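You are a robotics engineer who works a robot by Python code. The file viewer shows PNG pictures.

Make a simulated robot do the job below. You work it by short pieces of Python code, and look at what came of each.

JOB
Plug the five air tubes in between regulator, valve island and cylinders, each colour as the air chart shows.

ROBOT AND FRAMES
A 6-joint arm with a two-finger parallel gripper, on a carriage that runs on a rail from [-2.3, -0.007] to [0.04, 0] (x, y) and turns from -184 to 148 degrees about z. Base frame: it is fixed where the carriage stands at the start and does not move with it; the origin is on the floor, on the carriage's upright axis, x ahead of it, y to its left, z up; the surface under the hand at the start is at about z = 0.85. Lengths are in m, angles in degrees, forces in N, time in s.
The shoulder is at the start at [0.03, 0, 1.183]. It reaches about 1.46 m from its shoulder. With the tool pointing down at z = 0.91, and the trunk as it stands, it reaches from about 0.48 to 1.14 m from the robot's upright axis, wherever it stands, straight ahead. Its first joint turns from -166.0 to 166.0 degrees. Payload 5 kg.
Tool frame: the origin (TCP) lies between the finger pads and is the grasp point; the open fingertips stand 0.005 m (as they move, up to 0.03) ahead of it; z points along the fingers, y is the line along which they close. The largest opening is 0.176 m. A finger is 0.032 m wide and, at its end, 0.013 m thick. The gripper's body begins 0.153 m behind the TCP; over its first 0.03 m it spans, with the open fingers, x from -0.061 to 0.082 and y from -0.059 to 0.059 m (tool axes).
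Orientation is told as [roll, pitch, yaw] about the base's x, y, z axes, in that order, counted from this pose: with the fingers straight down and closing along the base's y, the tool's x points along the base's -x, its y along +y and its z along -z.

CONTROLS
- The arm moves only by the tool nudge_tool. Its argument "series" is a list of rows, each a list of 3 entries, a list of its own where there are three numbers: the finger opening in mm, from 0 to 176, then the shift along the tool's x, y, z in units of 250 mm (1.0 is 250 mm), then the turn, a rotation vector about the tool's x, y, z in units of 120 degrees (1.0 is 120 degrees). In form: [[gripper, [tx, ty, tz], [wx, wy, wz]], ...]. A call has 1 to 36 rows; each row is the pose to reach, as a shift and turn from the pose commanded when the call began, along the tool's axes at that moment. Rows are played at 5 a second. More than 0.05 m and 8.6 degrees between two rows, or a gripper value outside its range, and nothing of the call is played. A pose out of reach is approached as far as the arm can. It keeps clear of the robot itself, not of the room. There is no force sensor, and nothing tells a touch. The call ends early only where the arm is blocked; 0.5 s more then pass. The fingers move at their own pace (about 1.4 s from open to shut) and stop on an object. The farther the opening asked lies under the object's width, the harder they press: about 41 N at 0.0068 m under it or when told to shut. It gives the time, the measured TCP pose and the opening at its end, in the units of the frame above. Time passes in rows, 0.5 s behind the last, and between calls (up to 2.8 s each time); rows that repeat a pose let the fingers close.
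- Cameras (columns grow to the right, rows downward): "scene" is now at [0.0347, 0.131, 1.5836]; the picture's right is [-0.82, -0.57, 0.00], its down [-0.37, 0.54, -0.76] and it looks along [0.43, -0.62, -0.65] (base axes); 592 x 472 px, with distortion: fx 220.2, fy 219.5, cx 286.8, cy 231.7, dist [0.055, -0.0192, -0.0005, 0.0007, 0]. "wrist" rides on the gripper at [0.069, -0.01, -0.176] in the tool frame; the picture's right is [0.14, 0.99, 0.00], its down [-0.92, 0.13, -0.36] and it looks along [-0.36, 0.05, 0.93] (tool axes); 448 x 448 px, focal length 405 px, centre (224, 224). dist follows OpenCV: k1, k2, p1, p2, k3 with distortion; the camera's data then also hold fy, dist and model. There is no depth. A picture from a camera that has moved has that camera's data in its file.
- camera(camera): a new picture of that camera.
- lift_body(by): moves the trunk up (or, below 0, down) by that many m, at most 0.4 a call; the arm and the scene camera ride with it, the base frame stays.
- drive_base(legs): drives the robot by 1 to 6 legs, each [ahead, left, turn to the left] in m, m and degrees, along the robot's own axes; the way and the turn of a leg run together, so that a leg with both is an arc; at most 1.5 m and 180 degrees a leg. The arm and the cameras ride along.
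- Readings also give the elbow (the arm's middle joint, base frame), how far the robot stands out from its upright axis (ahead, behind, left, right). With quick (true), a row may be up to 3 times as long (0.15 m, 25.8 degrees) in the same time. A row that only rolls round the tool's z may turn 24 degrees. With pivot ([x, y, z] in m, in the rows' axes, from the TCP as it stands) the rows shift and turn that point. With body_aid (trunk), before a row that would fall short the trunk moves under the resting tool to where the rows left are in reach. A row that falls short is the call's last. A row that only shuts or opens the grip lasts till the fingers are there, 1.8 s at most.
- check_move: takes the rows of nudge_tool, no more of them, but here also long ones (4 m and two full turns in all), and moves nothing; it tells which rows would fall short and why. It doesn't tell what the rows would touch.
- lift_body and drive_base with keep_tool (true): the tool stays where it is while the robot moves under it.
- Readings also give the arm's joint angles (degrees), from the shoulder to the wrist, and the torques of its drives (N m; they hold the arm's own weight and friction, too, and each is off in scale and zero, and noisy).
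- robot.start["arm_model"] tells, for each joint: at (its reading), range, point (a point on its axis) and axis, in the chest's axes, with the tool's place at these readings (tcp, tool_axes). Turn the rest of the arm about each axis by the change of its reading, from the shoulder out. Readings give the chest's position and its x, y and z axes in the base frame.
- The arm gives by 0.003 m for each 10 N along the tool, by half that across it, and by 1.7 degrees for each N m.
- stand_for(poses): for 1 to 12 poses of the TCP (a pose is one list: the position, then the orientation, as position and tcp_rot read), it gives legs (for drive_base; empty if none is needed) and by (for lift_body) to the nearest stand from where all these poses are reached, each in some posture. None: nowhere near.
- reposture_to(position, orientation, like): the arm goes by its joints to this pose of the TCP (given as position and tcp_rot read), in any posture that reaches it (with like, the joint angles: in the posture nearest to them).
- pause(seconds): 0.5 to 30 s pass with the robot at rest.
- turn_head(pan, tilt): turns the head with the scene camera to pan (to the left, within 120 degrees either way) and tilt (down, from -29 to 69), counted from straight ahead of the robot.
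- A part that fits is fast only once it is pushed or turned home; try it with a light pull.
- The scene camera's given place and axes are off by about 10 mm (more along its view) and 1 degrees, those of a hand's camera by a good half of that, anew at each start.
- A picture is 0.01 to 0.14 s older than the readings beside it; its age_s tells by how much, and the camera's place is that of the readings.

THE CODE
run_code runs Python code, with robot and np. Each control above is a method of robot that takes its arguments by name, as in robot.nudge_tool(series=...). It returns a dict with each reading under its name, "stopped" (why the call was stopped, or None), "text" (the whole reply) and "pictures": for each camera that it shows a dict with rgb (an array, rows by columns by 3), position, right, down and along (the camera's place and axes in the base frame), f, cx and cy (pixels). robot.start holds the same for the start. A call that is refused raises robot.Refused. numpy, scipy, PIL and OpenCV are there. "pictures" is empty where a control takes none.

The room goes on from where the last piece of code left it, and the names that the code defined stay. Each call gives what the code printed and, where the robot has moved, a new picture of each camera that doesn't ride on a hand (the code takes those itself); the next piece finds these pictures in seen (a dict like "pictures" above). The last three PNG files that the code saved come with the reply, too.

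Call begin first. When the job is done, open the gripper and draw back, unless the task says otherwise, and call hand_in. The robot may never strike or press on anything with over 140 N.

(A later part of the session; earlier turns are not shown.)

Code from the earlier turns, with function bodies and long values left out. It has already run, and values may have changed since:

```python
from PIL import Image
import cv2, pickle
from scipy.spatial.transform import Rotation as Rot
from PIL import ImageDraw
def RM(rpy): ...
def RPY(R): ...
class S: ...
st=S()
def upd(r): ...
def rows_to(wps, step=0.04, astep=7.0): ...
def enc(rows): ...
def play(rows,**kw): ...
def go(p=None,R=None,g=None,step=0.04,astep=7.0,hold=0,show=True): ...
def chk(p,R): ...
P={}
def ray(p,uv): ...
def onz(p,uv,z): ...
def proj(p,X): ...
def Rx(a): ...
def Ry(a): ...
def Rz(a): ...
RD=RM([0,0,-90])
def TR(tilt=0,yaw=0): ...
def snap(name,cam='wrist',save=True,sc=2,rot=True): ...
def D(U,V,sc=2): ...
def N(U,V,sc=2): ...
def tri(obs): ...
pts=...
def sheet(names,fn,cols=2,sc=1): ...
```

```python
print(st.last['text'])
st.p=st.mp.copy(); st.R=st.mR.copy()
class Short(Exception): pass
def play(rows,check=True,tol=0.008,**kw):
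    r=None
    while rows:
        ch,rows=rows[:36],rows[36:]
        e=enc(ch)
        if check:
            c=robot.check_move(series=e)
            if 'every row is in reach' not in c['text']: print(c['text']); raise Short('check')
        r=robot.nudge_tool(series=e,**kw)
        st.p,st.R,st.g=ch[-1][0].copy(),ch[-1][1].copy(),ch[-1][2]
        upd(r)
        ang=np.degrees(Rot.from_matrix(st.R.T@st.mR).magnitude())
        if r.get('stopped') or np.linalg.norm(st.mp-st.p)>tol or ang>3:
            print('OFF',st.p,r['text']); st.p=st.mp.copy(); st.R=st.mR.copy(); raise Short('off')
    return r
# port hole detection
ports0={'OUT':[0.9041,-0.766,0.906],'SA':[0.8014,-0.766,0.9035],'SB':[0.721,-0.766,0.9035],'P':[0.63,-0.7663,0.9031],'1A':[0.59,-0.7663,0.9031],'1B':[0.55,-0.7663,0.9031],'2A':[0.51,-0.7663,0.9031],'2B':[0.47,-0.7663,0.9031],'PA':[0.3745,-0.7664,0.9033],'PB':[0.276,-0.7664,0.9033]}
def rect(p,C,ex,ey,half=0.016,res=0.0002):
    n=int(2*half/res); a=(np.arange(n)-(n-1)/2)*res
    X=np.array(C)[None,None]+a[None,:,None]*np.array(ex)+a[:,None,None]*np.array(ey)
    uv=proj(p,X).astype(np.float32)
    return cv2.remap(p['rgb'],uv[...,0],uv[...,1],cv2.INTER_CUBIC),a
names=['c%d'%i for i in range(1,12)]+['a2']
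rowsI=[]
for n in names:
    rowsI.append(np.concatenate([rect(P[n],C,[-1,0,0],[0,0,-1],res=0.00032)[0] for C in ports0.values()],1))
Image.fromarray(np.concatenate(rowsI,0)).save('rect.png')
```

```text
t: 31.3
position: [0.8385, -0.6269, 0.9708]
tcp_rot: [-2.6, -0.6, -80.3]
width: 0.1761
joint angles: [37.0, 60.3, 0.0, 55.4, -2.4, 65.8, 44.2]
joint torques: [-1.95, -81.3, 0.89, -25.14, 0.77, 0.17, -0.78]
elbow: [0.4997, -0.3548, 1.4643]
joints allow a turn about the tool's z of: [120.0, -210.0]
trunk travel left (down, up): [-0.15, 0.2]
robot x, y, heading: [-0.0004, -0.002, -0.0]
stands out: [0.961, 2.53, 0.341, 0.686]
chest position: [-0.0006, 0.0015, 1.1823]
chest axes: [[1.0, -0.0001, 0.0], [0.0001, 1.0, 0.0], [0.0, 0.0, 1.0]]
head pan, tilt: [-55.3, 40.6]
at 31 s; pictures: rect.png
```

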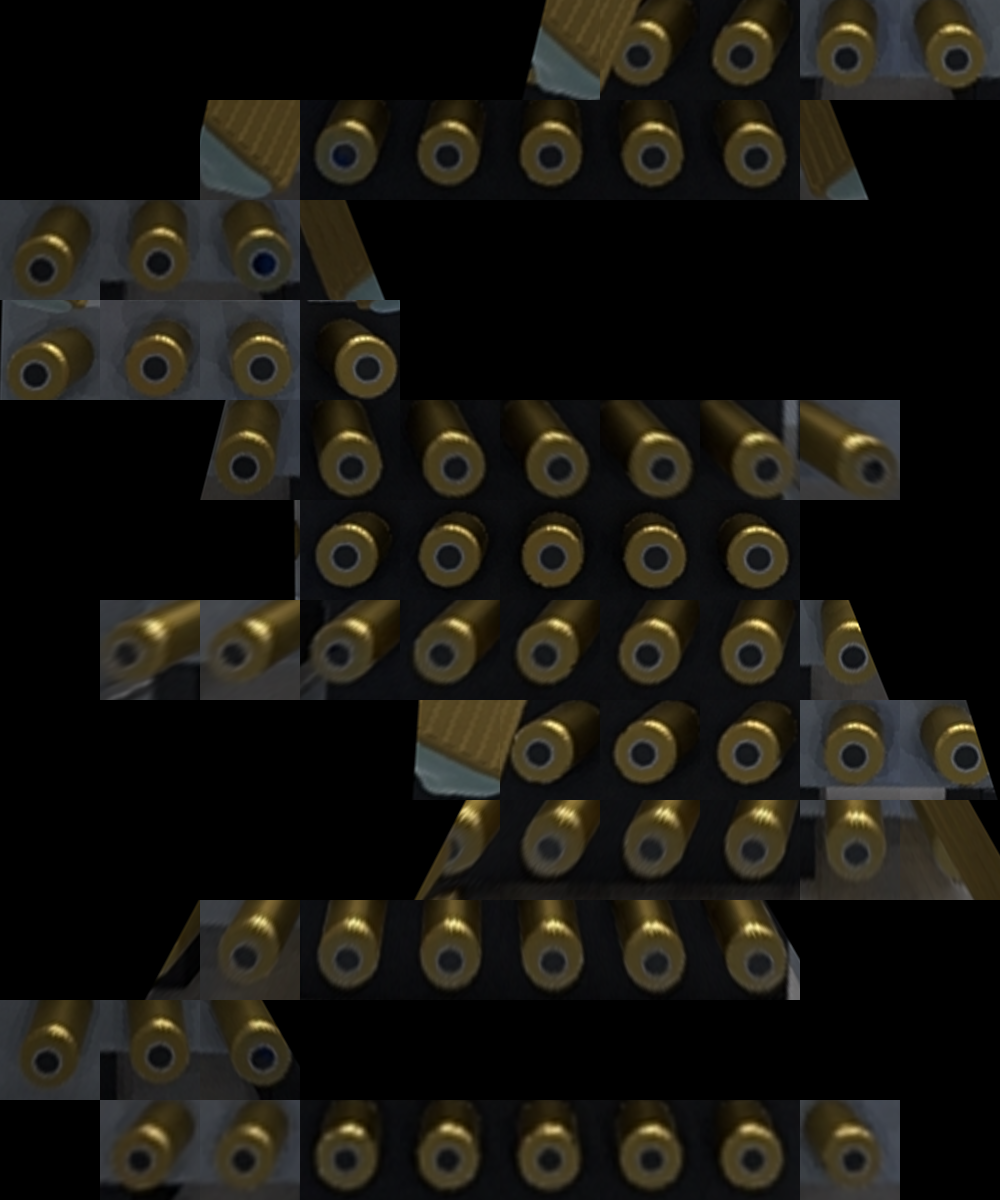

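```python
from scipy.optimize import least_squares
from scipy import ndimage as ndi
def findport(p,C,half=0.018,res=0.0002):
    uv=proj(p,C)
    if not(12<uv[0]<436 and 12<uv[1]<436): return None
    im,a=rect(p,C,[-1,0,0],[0,0,-1],half,res); im=im.astype(np.float32)
    L=im[...,0]
    t=(np.arange(65)-32)*res; rr=np.hypot(t[None],t[:,None])
    T=np.clip((rr-0.0032)/0.0016,0,1).astype(np.float32); M=(rr<0.0062).astype(np.float32)
    Tz=(T-(T*M).sum()/M.sum())*M
    num=cv2.filter2D(L,-1,Tz); m1=cv2.filter2D(L,-1,M); m2=cv2.filter2D(L*L,-1,M)
    sc=num/np.sqrt(np.maximum(m2-m1**2/M.sum(),1e3)*(Tz**2).sum())
    ring=((rr>0.005)&(rr<0.0064)).astype(np.float32); Y=cv2.filter2D(im[...,0]-im[...,2],-1,ring/ring.sum())
    w=(np.abs(a)<0.011); sc[~w,:]=-1; sc[:,~w]=-1; sc[Y<8]=-1
    i,j=np.unravel_index(np.argmax(sc),sc.shape)
    if sc[i,j]<0.8: return None
    X=np.array(C)+a[j]*np.array([-1,0,0])+a[i]*np.array([0,0,-1])
    return proj(p,X),sc[i,j],X
def finddot(p,C):
    uv=proj(p,C)
    if not(15<uv[0]<433 and 15<uv[1]<433): return None
    u,v=int(round(uv[0])),int(round(uv[1])); im=p['rgb'][v-13:v+14,u-13:u+14].astype(float)
    w=np.clip(im[...,2]-im[...,0]-35,0,None)
    if w.sum()<100 or w[0].sum()+w[-1].sum()+w[:,0].sum()+w[:,-1].sum()>5: return None
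    c=ndi.center_of_mass(np.minimum(w,30)); return np.array([u-13+c[1],v-13+c[0]])
obs=[]
views=['a1','a2','a3','a4','a5']+['c%d'%i for i in range(1,12)]+['w0']
for n in views:
    if n!='w0':
      for k,C in ports0.items():
        f=findport(P[n],C)
        if f is not None: obs.append((n,k,f[0]))
    for k,C in dict(dot1=[0.5702,-0.8036,0.963],dot2=[0.4901,-0.804,0.963]).items():
        f=finddot(P[n],C)
        if f is not None: obs.append((n,k,f))
print(len(obs)); 
from collections import Counter; print(Counter(o[0] for o in obs))
X0=dict(ports0); X0.update(dot1=[0.5702,-0.8036,0.963],dot2=[0.4901,-0.804,0.963])
def RC(p): 
    M=np.stack([p['right'],p['down'],p['along']],1); return Rot.from_matrix(M).as_matrix()
def BA(obs,views,X0,sp=0.0005,sr=0.06,freef=True):
    keys=list(X0); nv=len(views)
    def unpack(x): return x[:3],x[3:6],x[6:8],x[8:8+6*nv].reshape(nv,6),x[8+6*nv:].reshape(-1,3)
    vi=np.array([views.index(o[0]) for o in obs]); ki=np.array([keys.index(o[1]) for o in obs]); UV=np.array([o[2] for o in obs])
    Rs=np.array([RC(P[n]) for n in views]); Ts=np.array([P[n]['position'] for n in views])
    def res(x):
        dt,dr,(df,k1),dv,X=unpack(x)
        R=Rs@Rot.from_rotvec(dr).as_matrix()@Rot.from_rotvec(dv[:,3:]).as_matrix()
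        # view rotation noise acts about the TCP-ish; treated at camera
        T=Ts+Rs@dt+dv[:,:3]
        v=np.einsum('nij,ni->nj',R[vi],X[ki]-T[vi]); xy=v[:,:2]/v[:,2:]
        xy=xy*(1+k1*(xy**2).sum(1,keepdims=True))
        e=(223.5+404.7*(1+df)*xy-UV)/0.3
        return np.concatenate([e.ravel(),(dv[:,:3]/sp).ravel(),(np.degrees(dv[:,3:])/sr).ravel(),dt/0.006,np.degrees(dr)/0.7,[df/(0.02 if freef else 1e-5),k1/(0.03 if freef else 1e-5)]])
    x0=np.concatenate([np.zeros(8+6*nv),np.array([X0[k] for k in keys]).ravel()])
    o=least_squares(res,x0,loss='soft_l1',x_scale=1e-3)
    dt,dr,fk,dv,X=unpack(o.x); cov=np.linalg.inv(o.jac.T@o.jac); sd=np.sqrt(np.diag(cov))
    e=res(o.x)[:2*len(obs)]*0.3
    print('dt',np.round(dt*1000,2),'+-',np.round(sd[:3]*1000,2),'dr',np.round(np.degrees(dr),3),'+-',np.round(np.degrees(sd[3:6]),2),'f,k',fk,sd[6:8],'rms',e.std(),'max',np.abs(e).max())
    print('view sd',np.round(dv[:,:3].std(0)*1000,2),np.round(np.degrees(dv[:,3:]).std(0),3))
    for i,k in enumerate(keys): print(k,np.round(X[i],4),np.round(sd[8+6*nv+3*i:][:3]*1000,2))
    return dt,dr,fk,dv,dict(zip(keys,X))
b1=BA(obs,views,X0); b2=BA(obs,views,X0,freef=False)
```

```text
113
Counter({'a4': 11, 'a2': 10, 'a5': 9, 'c5': 9, 'c7': 9, 'a1': 8, 'a3': 7, 'c2': 7, 'c6': 7, 'c8': 7, 'c10': 7, 'c1': 5, 'c9': 5, 'c4': 4, 'c3': 3, 'c11': 3, 'w0': 2})
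dt [ 4.55 -0.93  4.49] +- [0.8  0.69 0.77] dr [ 0.118 -0.354 -0.348] +- [0.08 0.06 0.07] f,k [ 0.00141857 -0.00019495] [0.00217133 0.00337992] rms 0.0832857487064937 max 0.3546696660670534
view sd [0.49 0.31 0.56] [0.035 0.042 0.025]
OUT [ 0.9066 -0.7615  0.9004] [0.86 0.74 0.85]
SA [ 0.8017 -0.7617  0.9006] [0.75 0.62 0.71]
SB [ 0.7217 -0.762   0.9008] [0.7  0.57 0.64]
P [ 0.6319 -0.7623  0.9009] [0.7  0.53 0.63]
1A [ 0.592  -0.7625  0.9009] [0.7  0.53 0.63]
1B [ 0.5521 -0.7626  0.9009] [0.7  0.51 0.62]
2A [ 0.5122 -0.7627  0.901 ] [0.7  0.51 0.62]
2B [ 0.4723 -0.7629  0.901 ] [0.7  0.52 0.62]
PA [ 0.3774 -0.7633  0.9012] [0.73 0.58 0.69]
PB [ 0.2775 -0.7638  0.9011] [0.81 0.85 0.85]
dot1 [ 0.5721 -0.8027  0.9611] [0.69 0.5  0.6 ]
dot2 [ 0.4923 -0.803   0.9612] [0.69 0.5  0.6 ]
dt [ 4.59 -0.84  4.81] +- [0.81 0.66 0.59] dr [ 0.13  -0.356 -0.348] +- [0.07 0.06 0.07] f,k [3.05125818e-08 1.04678904e-09] [9.99996185e-06 9.99995585e-06] rms 0.08441347998545716 max 0.3599242279490227
view sd [0.48 0.32 0.56] [0.035 0.041 0.025]
OUT [ 0.9068 -0.7615  0.9004] [0.82 0.74 0.83]
SA [ 0.8018 -0.7617  0.9007] [0.73 0.62 0.69]
SB [ 0.7218 -0.762   0.9008] [0.7  0.57 0.63]
P [ 0.632  -0.7623  0.9009] [0.7  0.53 0.62]
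1A [ 0.5921 -0.7625  0.9009] [0.71 0.52 0.62]
1B [ 0.5522 -0.7626  0.9009] [0.7  0.51 0.61]
2A [ 0.5122 -0.7628  0.901 ] [0.7  0.51 0.61]
2B [ 0.4722 -0.7629  0.901 ] [0.7  0.52 0.62]
PA [ 0.3773 -0.7633  0.9012] [0.72 0.58 0.67]
PB [ 0.2774 -0.7638  0.9011] [0.79 0.85 0.84]
dot1 [ 0.5721 -0.8027  0.9611] [0.7  0.49 0.59]
dot2 [ 0.4923 -0.803   0.9612] [0.69 0.49 0.59]
at 31 s; pictures: none, as the robot has not moved
```

```python
CDT=(b1[0]+b2[0])/2; CDR=Rot.from_rotvec((b1[1]+b2[1])/2).as_matrix()
LM={k:(b1[4][k]+b2[4][k])/2 for k in b1[4]}
def cam(p):
    q=dict(p); R=RC(p); q['position']=np.array(p['position'])+R@CDT; R=R@CDR
    q['right'],q['down'],q['along']=R[:,0],R[:,1],R[:,2]; q['cx']=q['cy']=223.5; return q
L=[p for p in P.values() if 'tp' in p]
tc=np.mean([p['tR'].T@(p['position']-p['tp']) for p in L],0); Rtc=Rot.from_matrix([p['tR'].T@RC(p) for p in L]).mean().as_matrix()
print(tc,Rtc)
TC=tc+Rtc@CDT; RTC=Rtc@CDR
def toolcam(p):
    q=dict(p); q['position']=TC; q['right'],q['down'],q['along']=RTC[:,0],RTC[:,1],RTC[:,2]; q['cx']=q['cy']=223.5; return q
print(TC)
go([0.81,-0.64,0.96],TR(0),g=40,hold=6); snap('f40',sc=3)
go(g=17,hold=3); snap('f17',sc=3)
print(st.last['text'])
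```

```text
[ 0.06883511 -0.00992934 -0.17598551] [[ 1.38431968e-01 -9.22872542e-01 -3.59364525e-01]
 [ 9.90371832e-01  1.28823131e-01  5.06777669e-02]
 [-4.74656483e-04 -3.62919926e-01  9.31820209e-01]]
[ 0.06861388 -0.00527805 -0.17133423]
t 32.9 pos [0.8102, -0.6401, 0.9609] rot [0.4, 0.2, -89.8] w 0.0402 err mm [ 0.2 -0.1  0.9]
t 34.3 pos [0.8102, -0.6401, 0.9609] rot [0.4, 0.2, -89.8] w 0.0172 err mm [ 0.2 -0.1  0.9]
t: 34.3
position: [0.8102, -0.6401, 0.9609]
tcp_rot: [0.4, 0.2, -89.8]
width: 0.0172
joint angles: [39.4, 58.3, 0.0, 61.2, 0.3, 60.4, 50.2]
joint torques: [-2.71, -79.99, 0.86, -24.48, 0.84, -0.16, -0.72]
elbow: [0.4748, -0.3678, 1.4895]
joints allow a turn about the tool's z of: [120.0, -220.0]
trunk travel left (down, up): [-0.15, 0.2]
robot x, y, heading: [-0.0004, -0.002, -0.0]
stands out: [0.878, 2.53, 0.341, 0.709]
chest position: [-0.0005, 0.0014, 1.1823]
chest axes: [[1.0, 0.0, 0.0], [0.0, 1.0, 0.0], [0.0, 0.0, 1.0]]
head pan, tilt: [-55.3, 40.6]
at 34 s; pictures: scene, f40.png, f17.png
```

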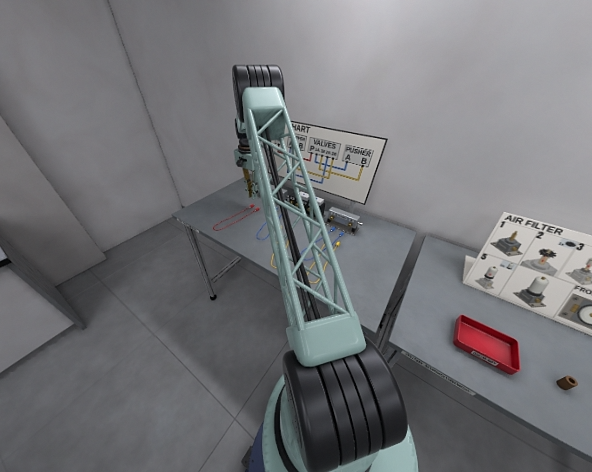

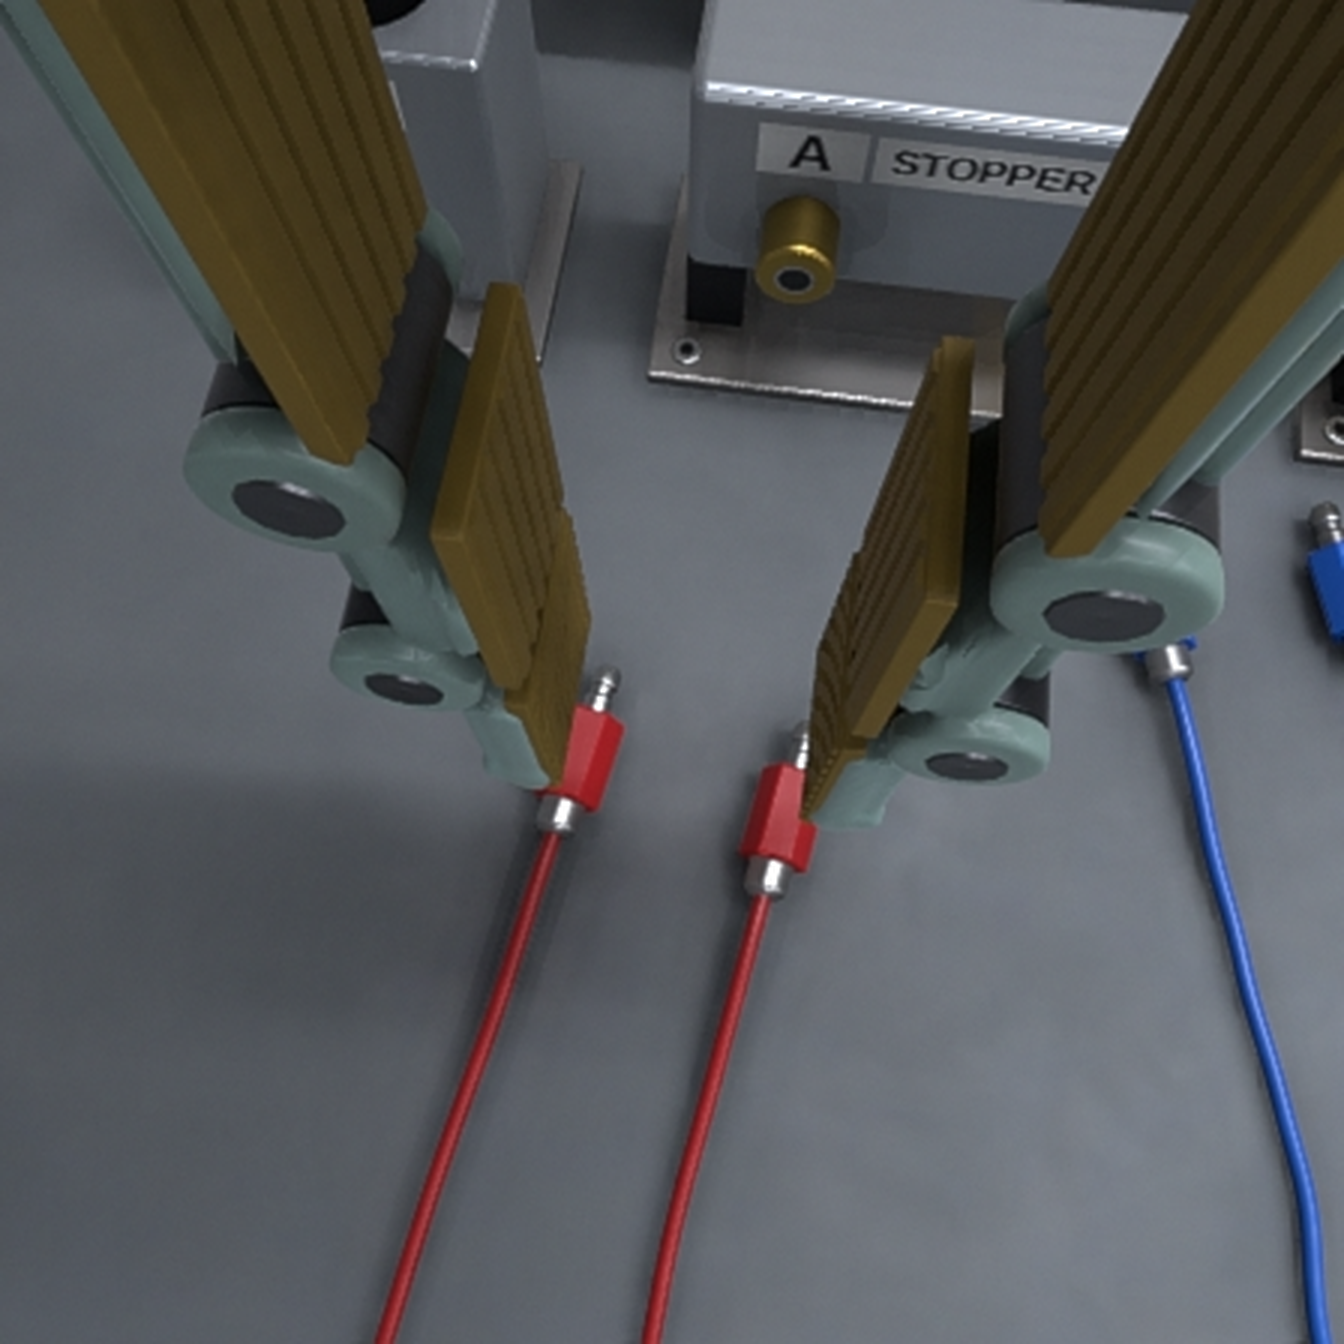

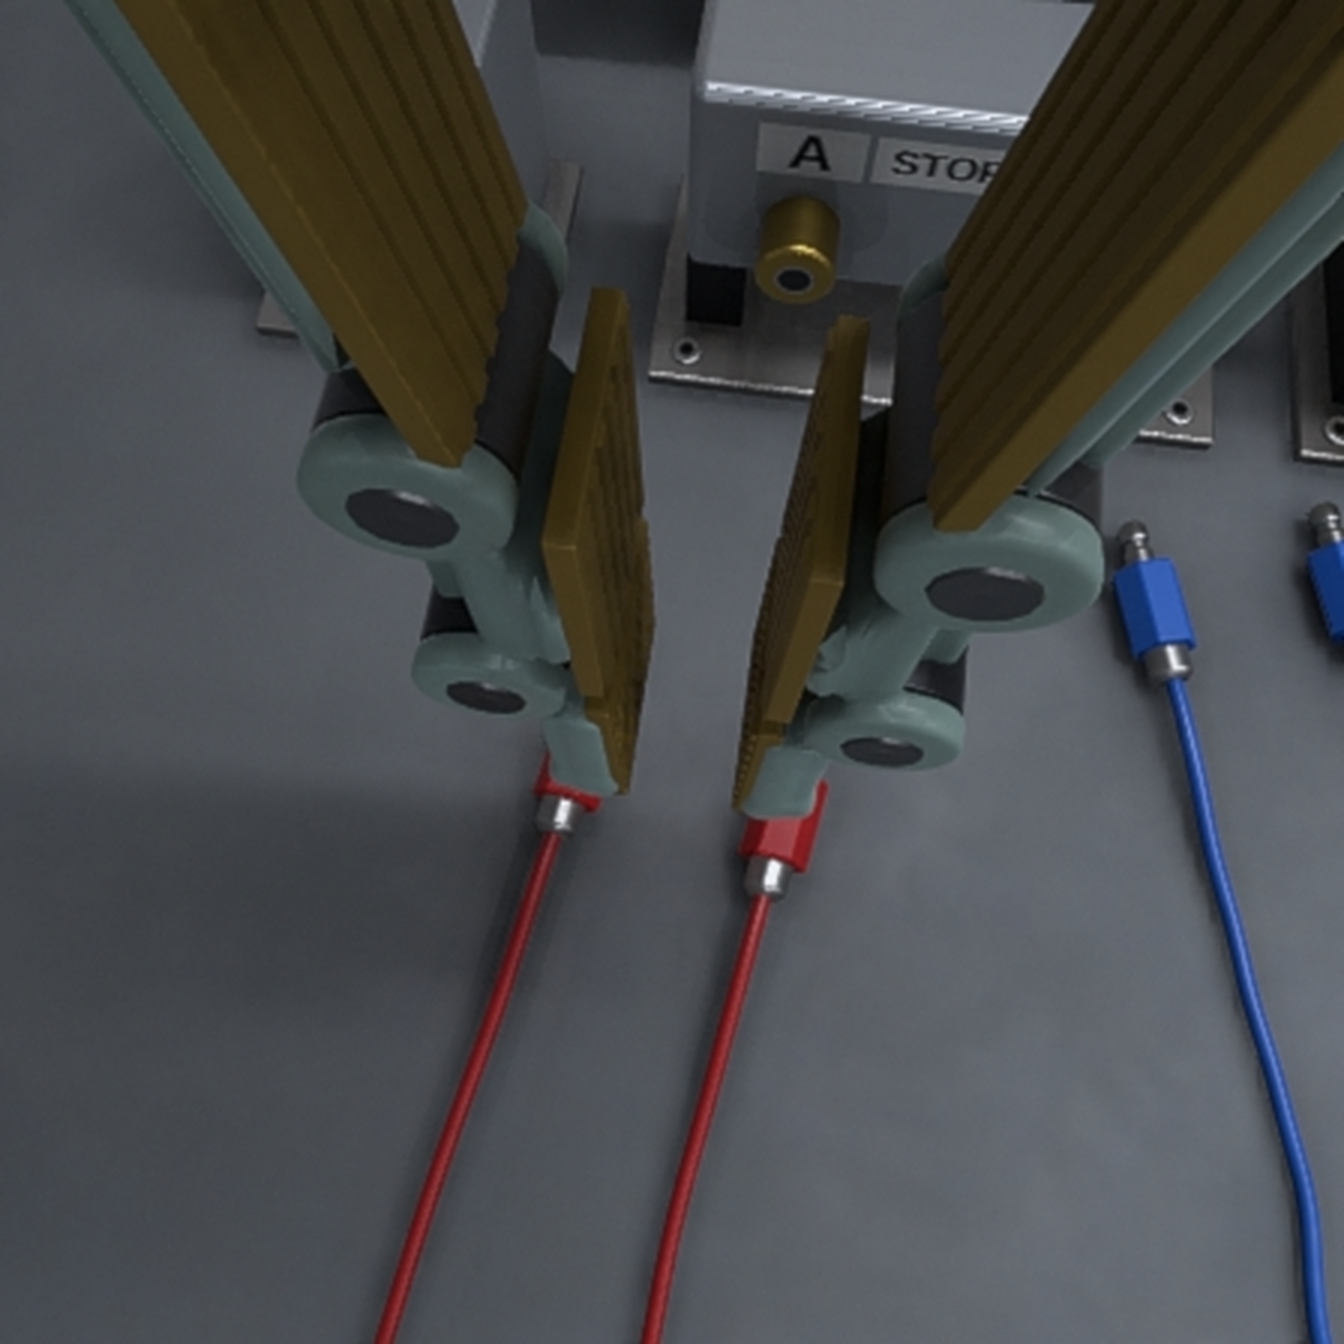

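```python
def onplane(p,uv,ax,val):
    o,d=ray(p,uv); return o+d*(val-o[ax])/d[ax]
for n,w,L_,R_,Lf,Rf in [('f17',0.0172,(629,793),(735,808),(655,630),(752,660)),('f40',0.0402,(558,785),(802,820),(591,620),(818,655))]:
    q=toolcam(P[n])
    for U,x in [(L_,0.016),(R_,0.016),(Lf,-0.016),(Rf,-0.016)]:
        print(n,np.round(onplane(q,D(*U,3),0,x)*1000,1))
def tri(obs):
    A=np.zeros((3,3)); b=np.zeros(3)
    for n,uv in obs:
        o,d=ray(cam(P[n]),uv); M=np.eye(3)-np.outer(d,d); A+=M; b+=M@o
    X=np.linalg.solve(A,b)
    return np.round(X,4),[np.round(proj(cam(P[n]),X)-uv,1) for n,uv in obs]
print('red outer ball',tri([('f40',D(607,679,3)),('c3',D(326,730)),('a3',D(398,458)),('c4',D(57,411,1))]))
print('blue ball',tri([('f17',D(1132,535,3)),('c3',D(679,652)),('a3',D(584,407)),('c4',D(302,378,1)),('c2',D(48,563)),('c5',D(508-448,344,1))]))
def crop(n,U,V,h=40,sc=8,dsc=2):
    im=Image.fromarray(P[n]['rgb']).rotate(180); u,v=int(U/dsc),int(V/dsc)
    return im.crop((u-h,v-h,u+h,v+h)).resize((2*h*sc,2*h*sc),Image.BICUBIC)
def topview(n,C,half=0.04,res=0.0001,z=None):
    im,a=rect(cam(P[n]),C,[-1,0,0],[0,1,0],half,res); return im
ims=[topview('c11',[0.815,-0.66,0.858],0.05,0.000125),topview('f17',[0.70,-0.715,0.858],0.05,0.000125)]
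Image.fromarray(np.concatenate(ims,1)).save('t.png')
```

```text
f17 [16.   8.  23.8]
f17 [16.  -9.7 23.8]
f17 [-16.    8.4  29.3]
f17 [-16.   -9.7  37.2]
f40 [16.  20.  25.1]
f40 [ 16.  -21.   25.4]
f40 [-16.   20.   28.6]
f40 [-16.  -21.2  30.6]
red outer ball (array([ 0.8334, -0.6734,  0.8559]), [array([-0.5, -0.4]), array([ 0.5, -1.3]), array([-0.4,  0.7]), array([1.3, 0.7])])
blue ball (array([ 0.708 , -0.7301,  0.8583]), [array([-0.7, -0.6]), array([ 0.4, -0.5]), array([0.6, 0.5]), array([1.1, 3.2]), array([ 0.4, -1.9]), array([-2.3,  0.8])])
at 34 s; pictures: t.png
```

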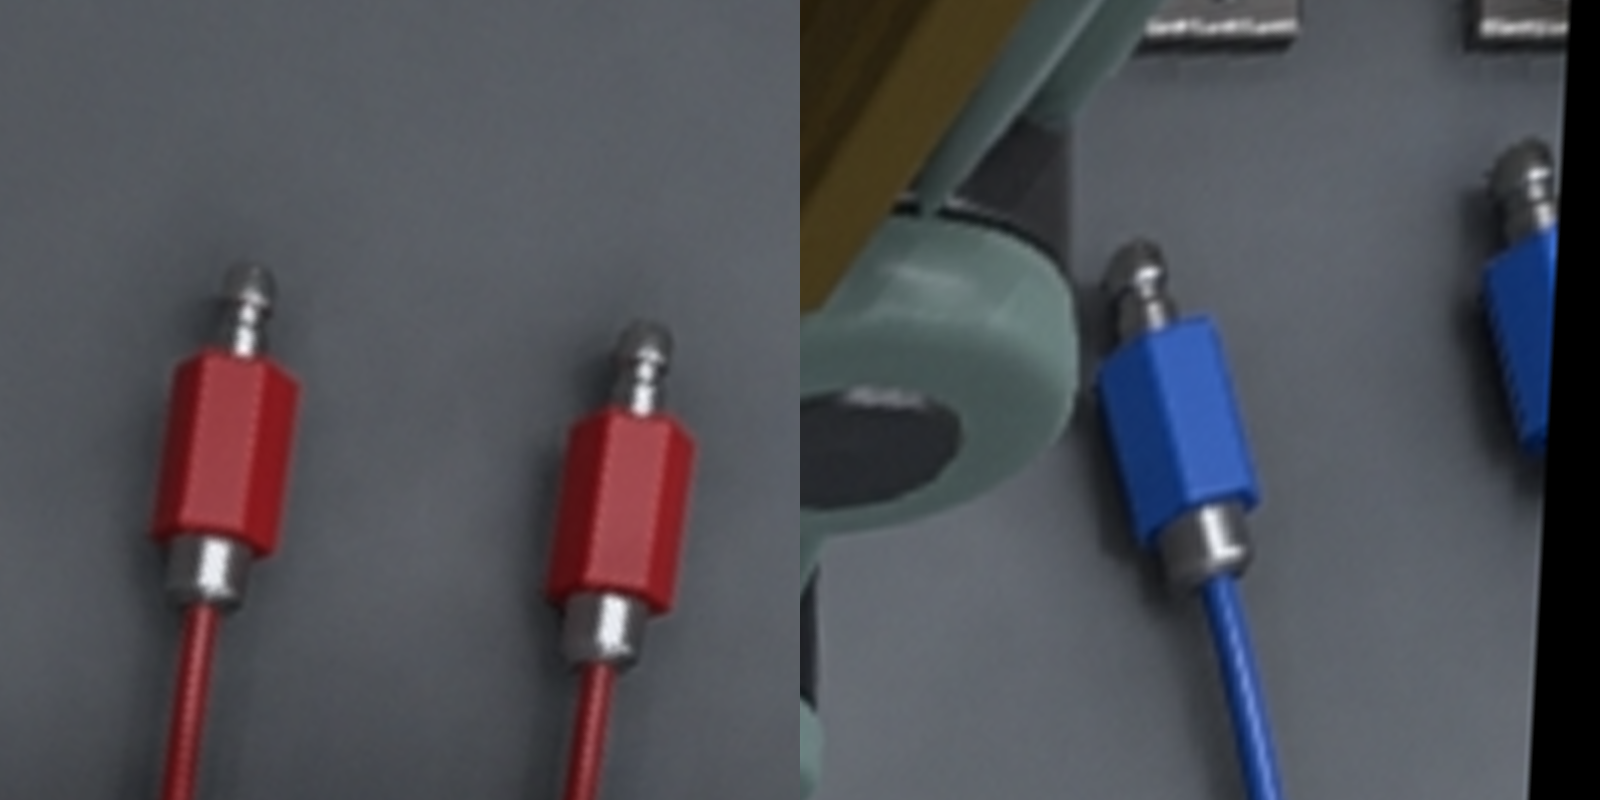

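```python
from scipy.optimize import minimize
from scipy.spatial import ConvexHull
def colmask(rgb,col):
    f=rgb.astype(np.float32); r,g,b=f[...,0],f[...,1],f[...,2]; m=f.max(-1)+8
    if col=='r': v=(r-np.maximum(g,b))/m; return np.clip((v-0.05)/0.35,0,1)
    if col=='b': v=(b-r)/m; return np.clip((v-0.22)/0.35,0,1)
    if col=='y': v=(np.minimum(r,g*1.2)-b)/m; return np.clip((v-0.02)/0.45,0,1)
HR,HL=0.0080,0.011
def plugframe(yaw,pitch=0,roll=0):
    # local -y is the nose direction; yaw 0 = nose toward base -y
    return Rz(yaw)@Rx(pitch)@Ry(roll)
def ringp(r,y,n,ph=0):
    t=np.arange(n)*2*np.pi/n+ph; return np.stack([r*np.cos(t),np.full(n,y),r*np.sin(t)],1)
BODY=np.vstack([ringp(HR,-HL,6),ringp(HR,HL,6)]); COL=np.vstack([ringp(0.005,HL,16),ringp(0.005,HL+0.007,16),ringp(0.004,HL+0.008,16)])
NOSE=np.vstack([ringp(0.003,-HL,12),ringp(0.0033,-HL-0.010,12),ringp(0.002,-HL-0.0135,12)])
def sdpoly(uv,G):
    h=ConvexHull(uv); return (G@h.equations[:,:2].T+h.equations[:,2]).max(-1)
def fitplug(q,col,x,y,yaw,z=0.857,roll=0):
    M=colmask(q['rgb'],col); c=proj(q,[x,y,z]); h=int(0.024*q['f']/np.linalg.norm(np.array([x,y,z])-q['position']))+3
    u0,v0=int(c[0]),int(c[1]); us=np.arange(max(0,u0-h),min(448,u0+h)); vs=np.arange(max(0,v0-h),min(448,v0+h))
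    G=np.stack(np.meshgrid(us,vs),-1).astype(float); m=M[vs][:,us]
    def res(t,soft):
        F=plugframe(t[2],0,roll); C=np.array([t[0]/1000,t[1]/1000,z])
        sb=sdpoly(proj(q,BODY@F.T+C),G); sc=sdpoly(proj(q,COL@F.T+C),G)
        pb=1/(1+np.exp(np.clip(sb/soft,-30,30))); pc=1/(1+np.exp(np.clip(sc/soft,-30,30)))
        return ((pb*(1-pc)-m)).ravel()
    t=np.array([x*1000,y*1000,yaw])
    for soft in (3,1.2,0.5): o=least_squares(res,t,args=(soft,),diff_step=None,x_scale=[1,1,3]); t=o.x
    return t[0]/1000,t[1]/1000,t[2]
def drawplug(d,q,C,F,tf,colr=(0,255,0)):
    for pts_ in (BODY,COL,NOSE):
        uv=proj(q,pts_@F.T+C); h=ConvexHull(uv); pl=[tf(uv[i]) for i in h.vertices]; d.line(pl+pl[:1],fill=colr,width=1)
def zoom(q,Cc,h=50,sc=6):
    c=proj(q,Cc); u0,v0=int(c[0])-h,int(c[1])-h
    im=Image.fromarray(q['rgb']).crop((u0,v0,u0+2*h,v0+2*h)).resize((2*h*sc,2*h*sc),Image.BICUBIC).rotate(180)
    tf=lambda uv:(2*h*sc-(uv[0]-u0+0.5)*sc,2*h*sc-(uv[1]-v0+0.5)*sc)
    return im,ImageDraw.Draw(im),tf
def hcat(ims,fn):
    W=sum(i.width for i in ims); o=Image.new('RGB',(W,max(i.height for i in ims))); x=0
    for i in ims: o.paste(i,(x,0)); x+=i.width
    o.save(fn)
ims=[]
for n in ['c11','c3','a3']:
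    q=cam(P[n])
    for x0 in [(0.836,-0.653,-5),(0.786,-0.646,-5)]:
        t=fitplug(q,'r',*x0); print(n,np.round(t,4))
        if x0[0]>0.8:
            C=np.array([t[0],t[1],0.857]); im,d,tf=zoom(q,C,45,6); drawplug(d,q,C,plugframe(t[2]),tf); ims.append(im)
hcat(ims,'t.png')
for rl in (0,15,25):
    print(rl); chk([0.907,-0.745,0.925],Ry(-rl)@RD)
```

```text
c11 [ 0.8368 -0.6527 -8.5912]
c11 [ 0.7873 -0.6455 -8.3539]
c3 [ 0.8358 -0.6523 -9.0645]
c3 [ 0.7863 -0.6451 -8.6172]
a3 [ 0.8363 -0.6519 -8.8225]
a3 [ 0.7868 -0.6446 -8.6785]
0
would fall short: row 1 (row 1: the arm is stretched; short by 0.031 m and 0.0 degrees; no clear posture reaches the last pose from here; it does with the tool turned by [0.0, -30.0, 0.0] degrees about the base axes; with body_aid the robot looks for a place from which the rows are in reach)
15
every row is in reach
25
every row is in reach
at 34 s; pictures: scene, t.png
```

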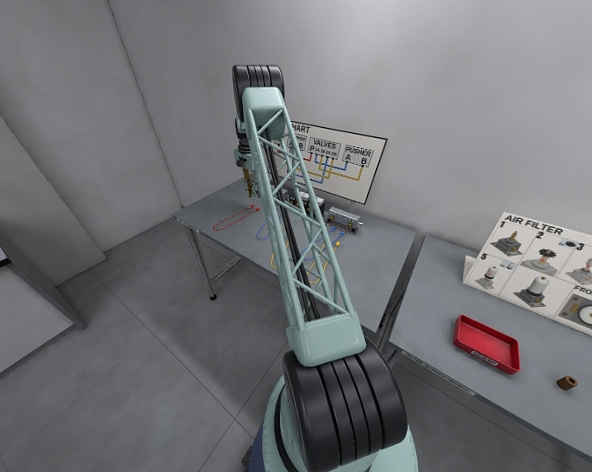

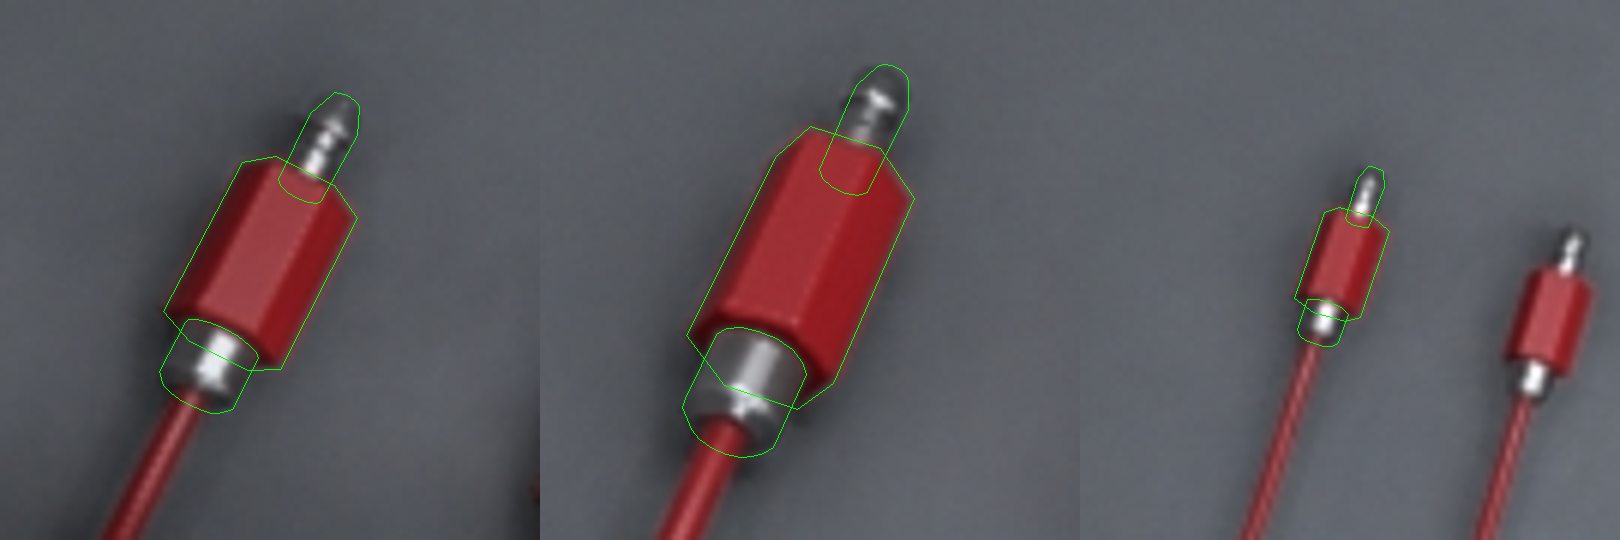

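```python
def est(name='_',save=False):
    p=snap(name,save=save,sc=3)
    Rt=RC(p)@Rtc.T; tp=np.array(p['position'])-Rt@tc
    Re=Rot.from_matrix([Rt,st.mR]).mean().as_matrix(); pe=(tp+st.mp)/2
    p['ep'],p['eR']=pe,Re
    q=dict(p); Rc=Re@RTC; q['position']=pe+Re@TC; q['right'],q['down'],q['along']=Rc[:,0],Rc[:,1],Rc[:,2]; q['cx']=q['cy']=223.5
    return q
def servo(p,R,tol=0.0007,n=3,name='_',g=None,step=0.04):
    p=np.array(p,float)
    go(p,R,g=g,hold=1,show=False,step=step)
    for i in range(n+1):
        q=est(name); e=p-q['ep']; eR=Rot.from_matrix(R@q['eR'].T)
        print('  servo err',np.round(e*1000,1),np.round(eR.as_rotvec(degrees=True),2))
        if np.abs(e).max()<tol or i==n: break
        go(st.p+0.8*e,Rot.from_rotvec(0.7*eR.as_rotvec()).as_matrix()@st.R,hold=1,show=False)
    return q
BACK=0.008; YOFF=-0.00065; ZG=0.8815
def grasp_pose(x,y,yaw,z=ZG):
    R=TR(0,yaw); p=np.array([x,y,z])+R[:,0]*BACK-R[:,1]*YOFF
    return p,R
pl=(0.8364,-0.6523,-8.8)
p_,R_=grasp_pose(*pl,z=0.91)
q=servo(p_,R_,g=32,name='g1')
t=fitplug(q,'r',*pl); print(t)
C=np.array([t[0],t[1],0.857]); im,d,tf=zoom(q,C,70,6); drawplug(d,q,C,plugframe(t[2]),tf); im.save('t.png')
```

```text
servo err [-0.4  0.   1.1] [-0.53 -0.49 -0.27]
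  servo err [-0.2 -0.8 -0.8] [0.2  0.56 0.14]
  servo err [1.1 1.3 0. ] [-0.13  0.25 -0.44]
  servo err [ 1.1 -0.8 -0. ] [ 0.18 -0.17  0.12]
(np.float64(0.8363106545349077), np.float64(-0.6516328363293354), np.float64(-8.762960958148824))
at 37 s; pictures: scene, t.png
```

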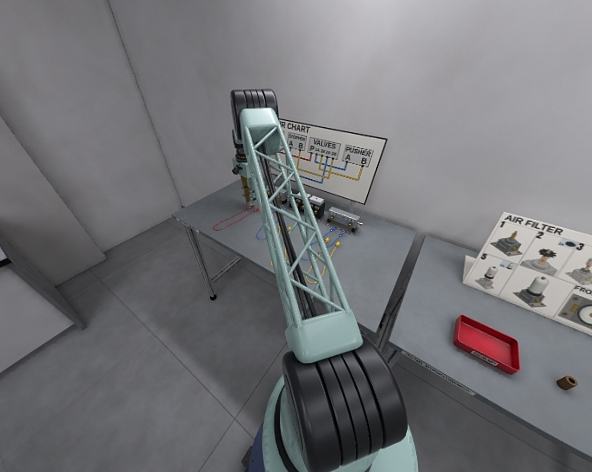

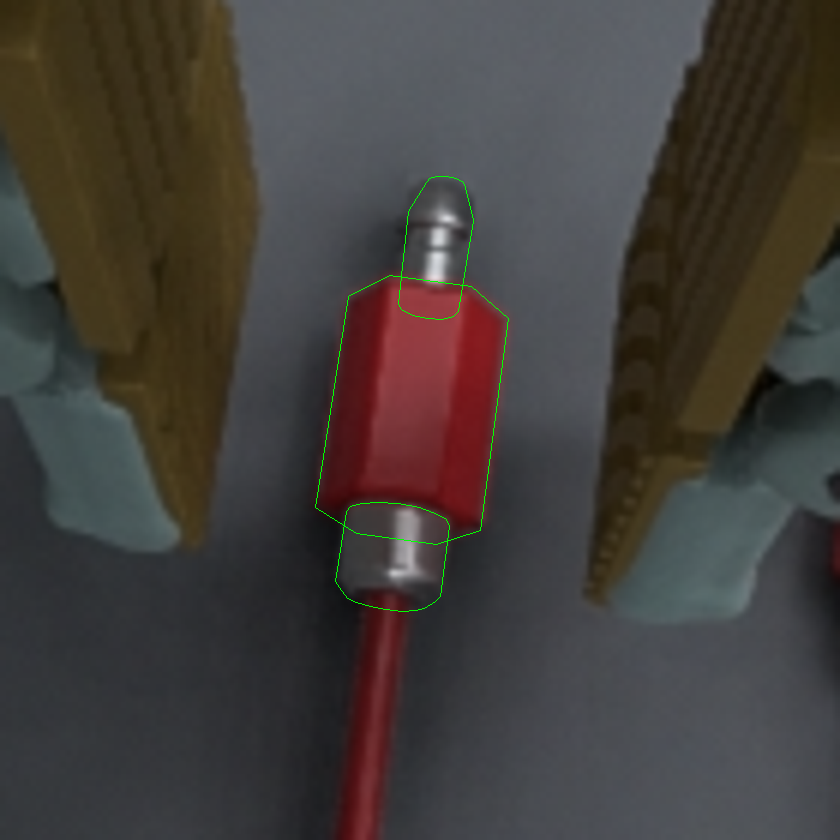

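```python
p_,R_=grasp_pose(*t,z=0.8825)
go(p_,R_,step=0.012,hold=1); q=est('g2'); print(q['ep'],st.last['joint torques'])
t2=fitplug(q,'r',*t); print(t2)
C=np.array([t2[0],t2[1],0.857]); print('in tool',q['eR'].T@(C-q['ep']))
im1,d,tf=zoom(q,C,60,6); drawplug(d,q,C,plugframe(t2[2]),tf)
go(g=0,hold=2); q=est('g3'); print(q['ep'],st.last['joint torques'])
im2,d,tf=zoom(q,C,60,6); drawplug(d,q,C,plugframe(t2[2]),tf)
hcat([im1,im2],'t.png')
```

```text
t 38.1 pos [0.8367, -0.6426, 0.8821] rot [0.1, 0.3, -98.5] w 0.0322 err mm [-1.5  1.2 -0.4]
[ 0.8362745  -0.64249506  0.88188932] [-2.54, -83.31, 0.64, -23.95, 0.88, -0.09, -0.81]
(np.float64(0.8364279158674871), np.float64(-0.6514640766645736), np.float64(-8.92868530318587))
in tool [-0.00897171  0.0014715   0.02484528]
t 39.2 pos [0.8367, -0.6426, 0.882] rot [0.1, 0.3, -98.5] w 0.0162 err mm [-1.5  1.2 -0.5]
[ 0.8362745  -0.64249506  0.88178932] [-2.75, -83.51, 1.14, -24.1, 0.81, -0.02, -0.75]
at 39 s; pictures: scene, t.png
```

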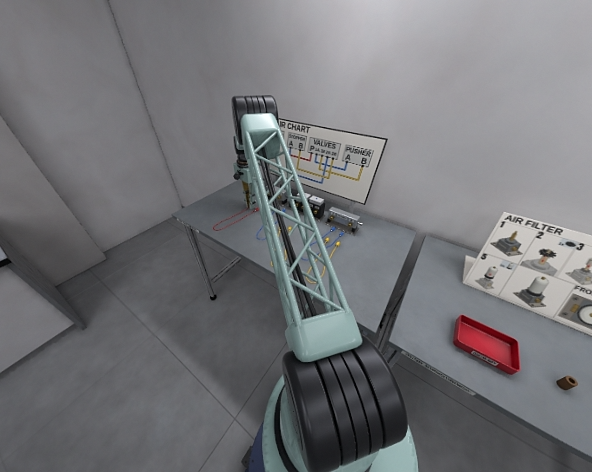

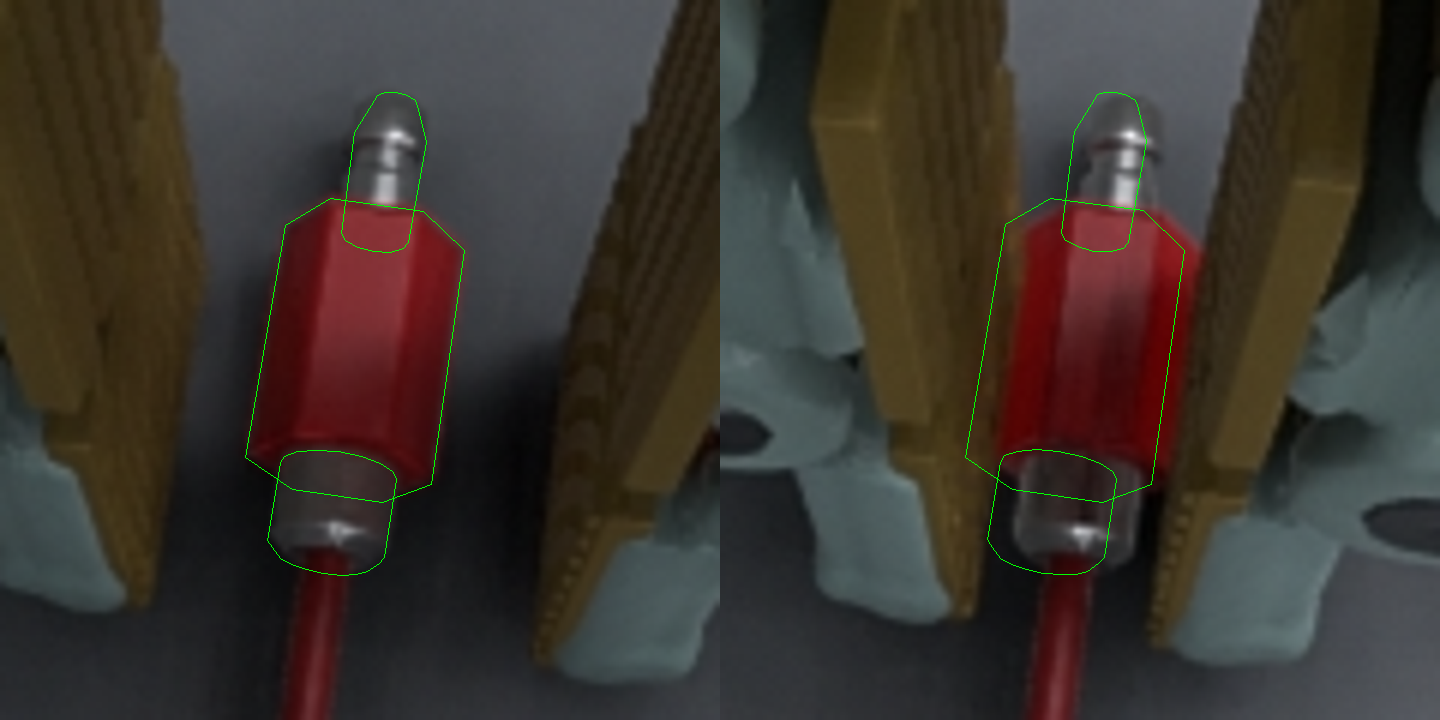

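```python
def handcam(p):
    q=dict(p); Rc=RD@RTC; q['position']=RD@TC; q['right'],q['down'],q['along']=Rc[:,0],Rc[:,1],Rc[:,2]; q['cx']=q['cy']=223.5; return q
def showhand(n,H,yaw=0,pitch=0,roll=0,h=45,sc=8):
    hq=handcam(P[n]); Ch=RD@np.array(H)
    im,d,tf=zoom(hq,RD@np.array([-0.012,0,0.025]),h,sc); drawplug(d,hq,Ch,plugframe(yaw,pitch,roll),tf); return im
go(st.p+[0,0,0.045],step=0.012,hold=2); q=est('g4',save=True)
H=np.array([-0.0090,-0.0003,0.0248])
hcat([showhand('g3',H),showhand('g4',H)],'t.png')
```

```text
t 40.6 pos [0.8372, -0.6426, 0.9273] rot [0.0, 0.3, -98.5] w 0.0162 err mm [-1.   1.2 -0.2]
at 41 s; pictures: scene, g4.png, t.png
```

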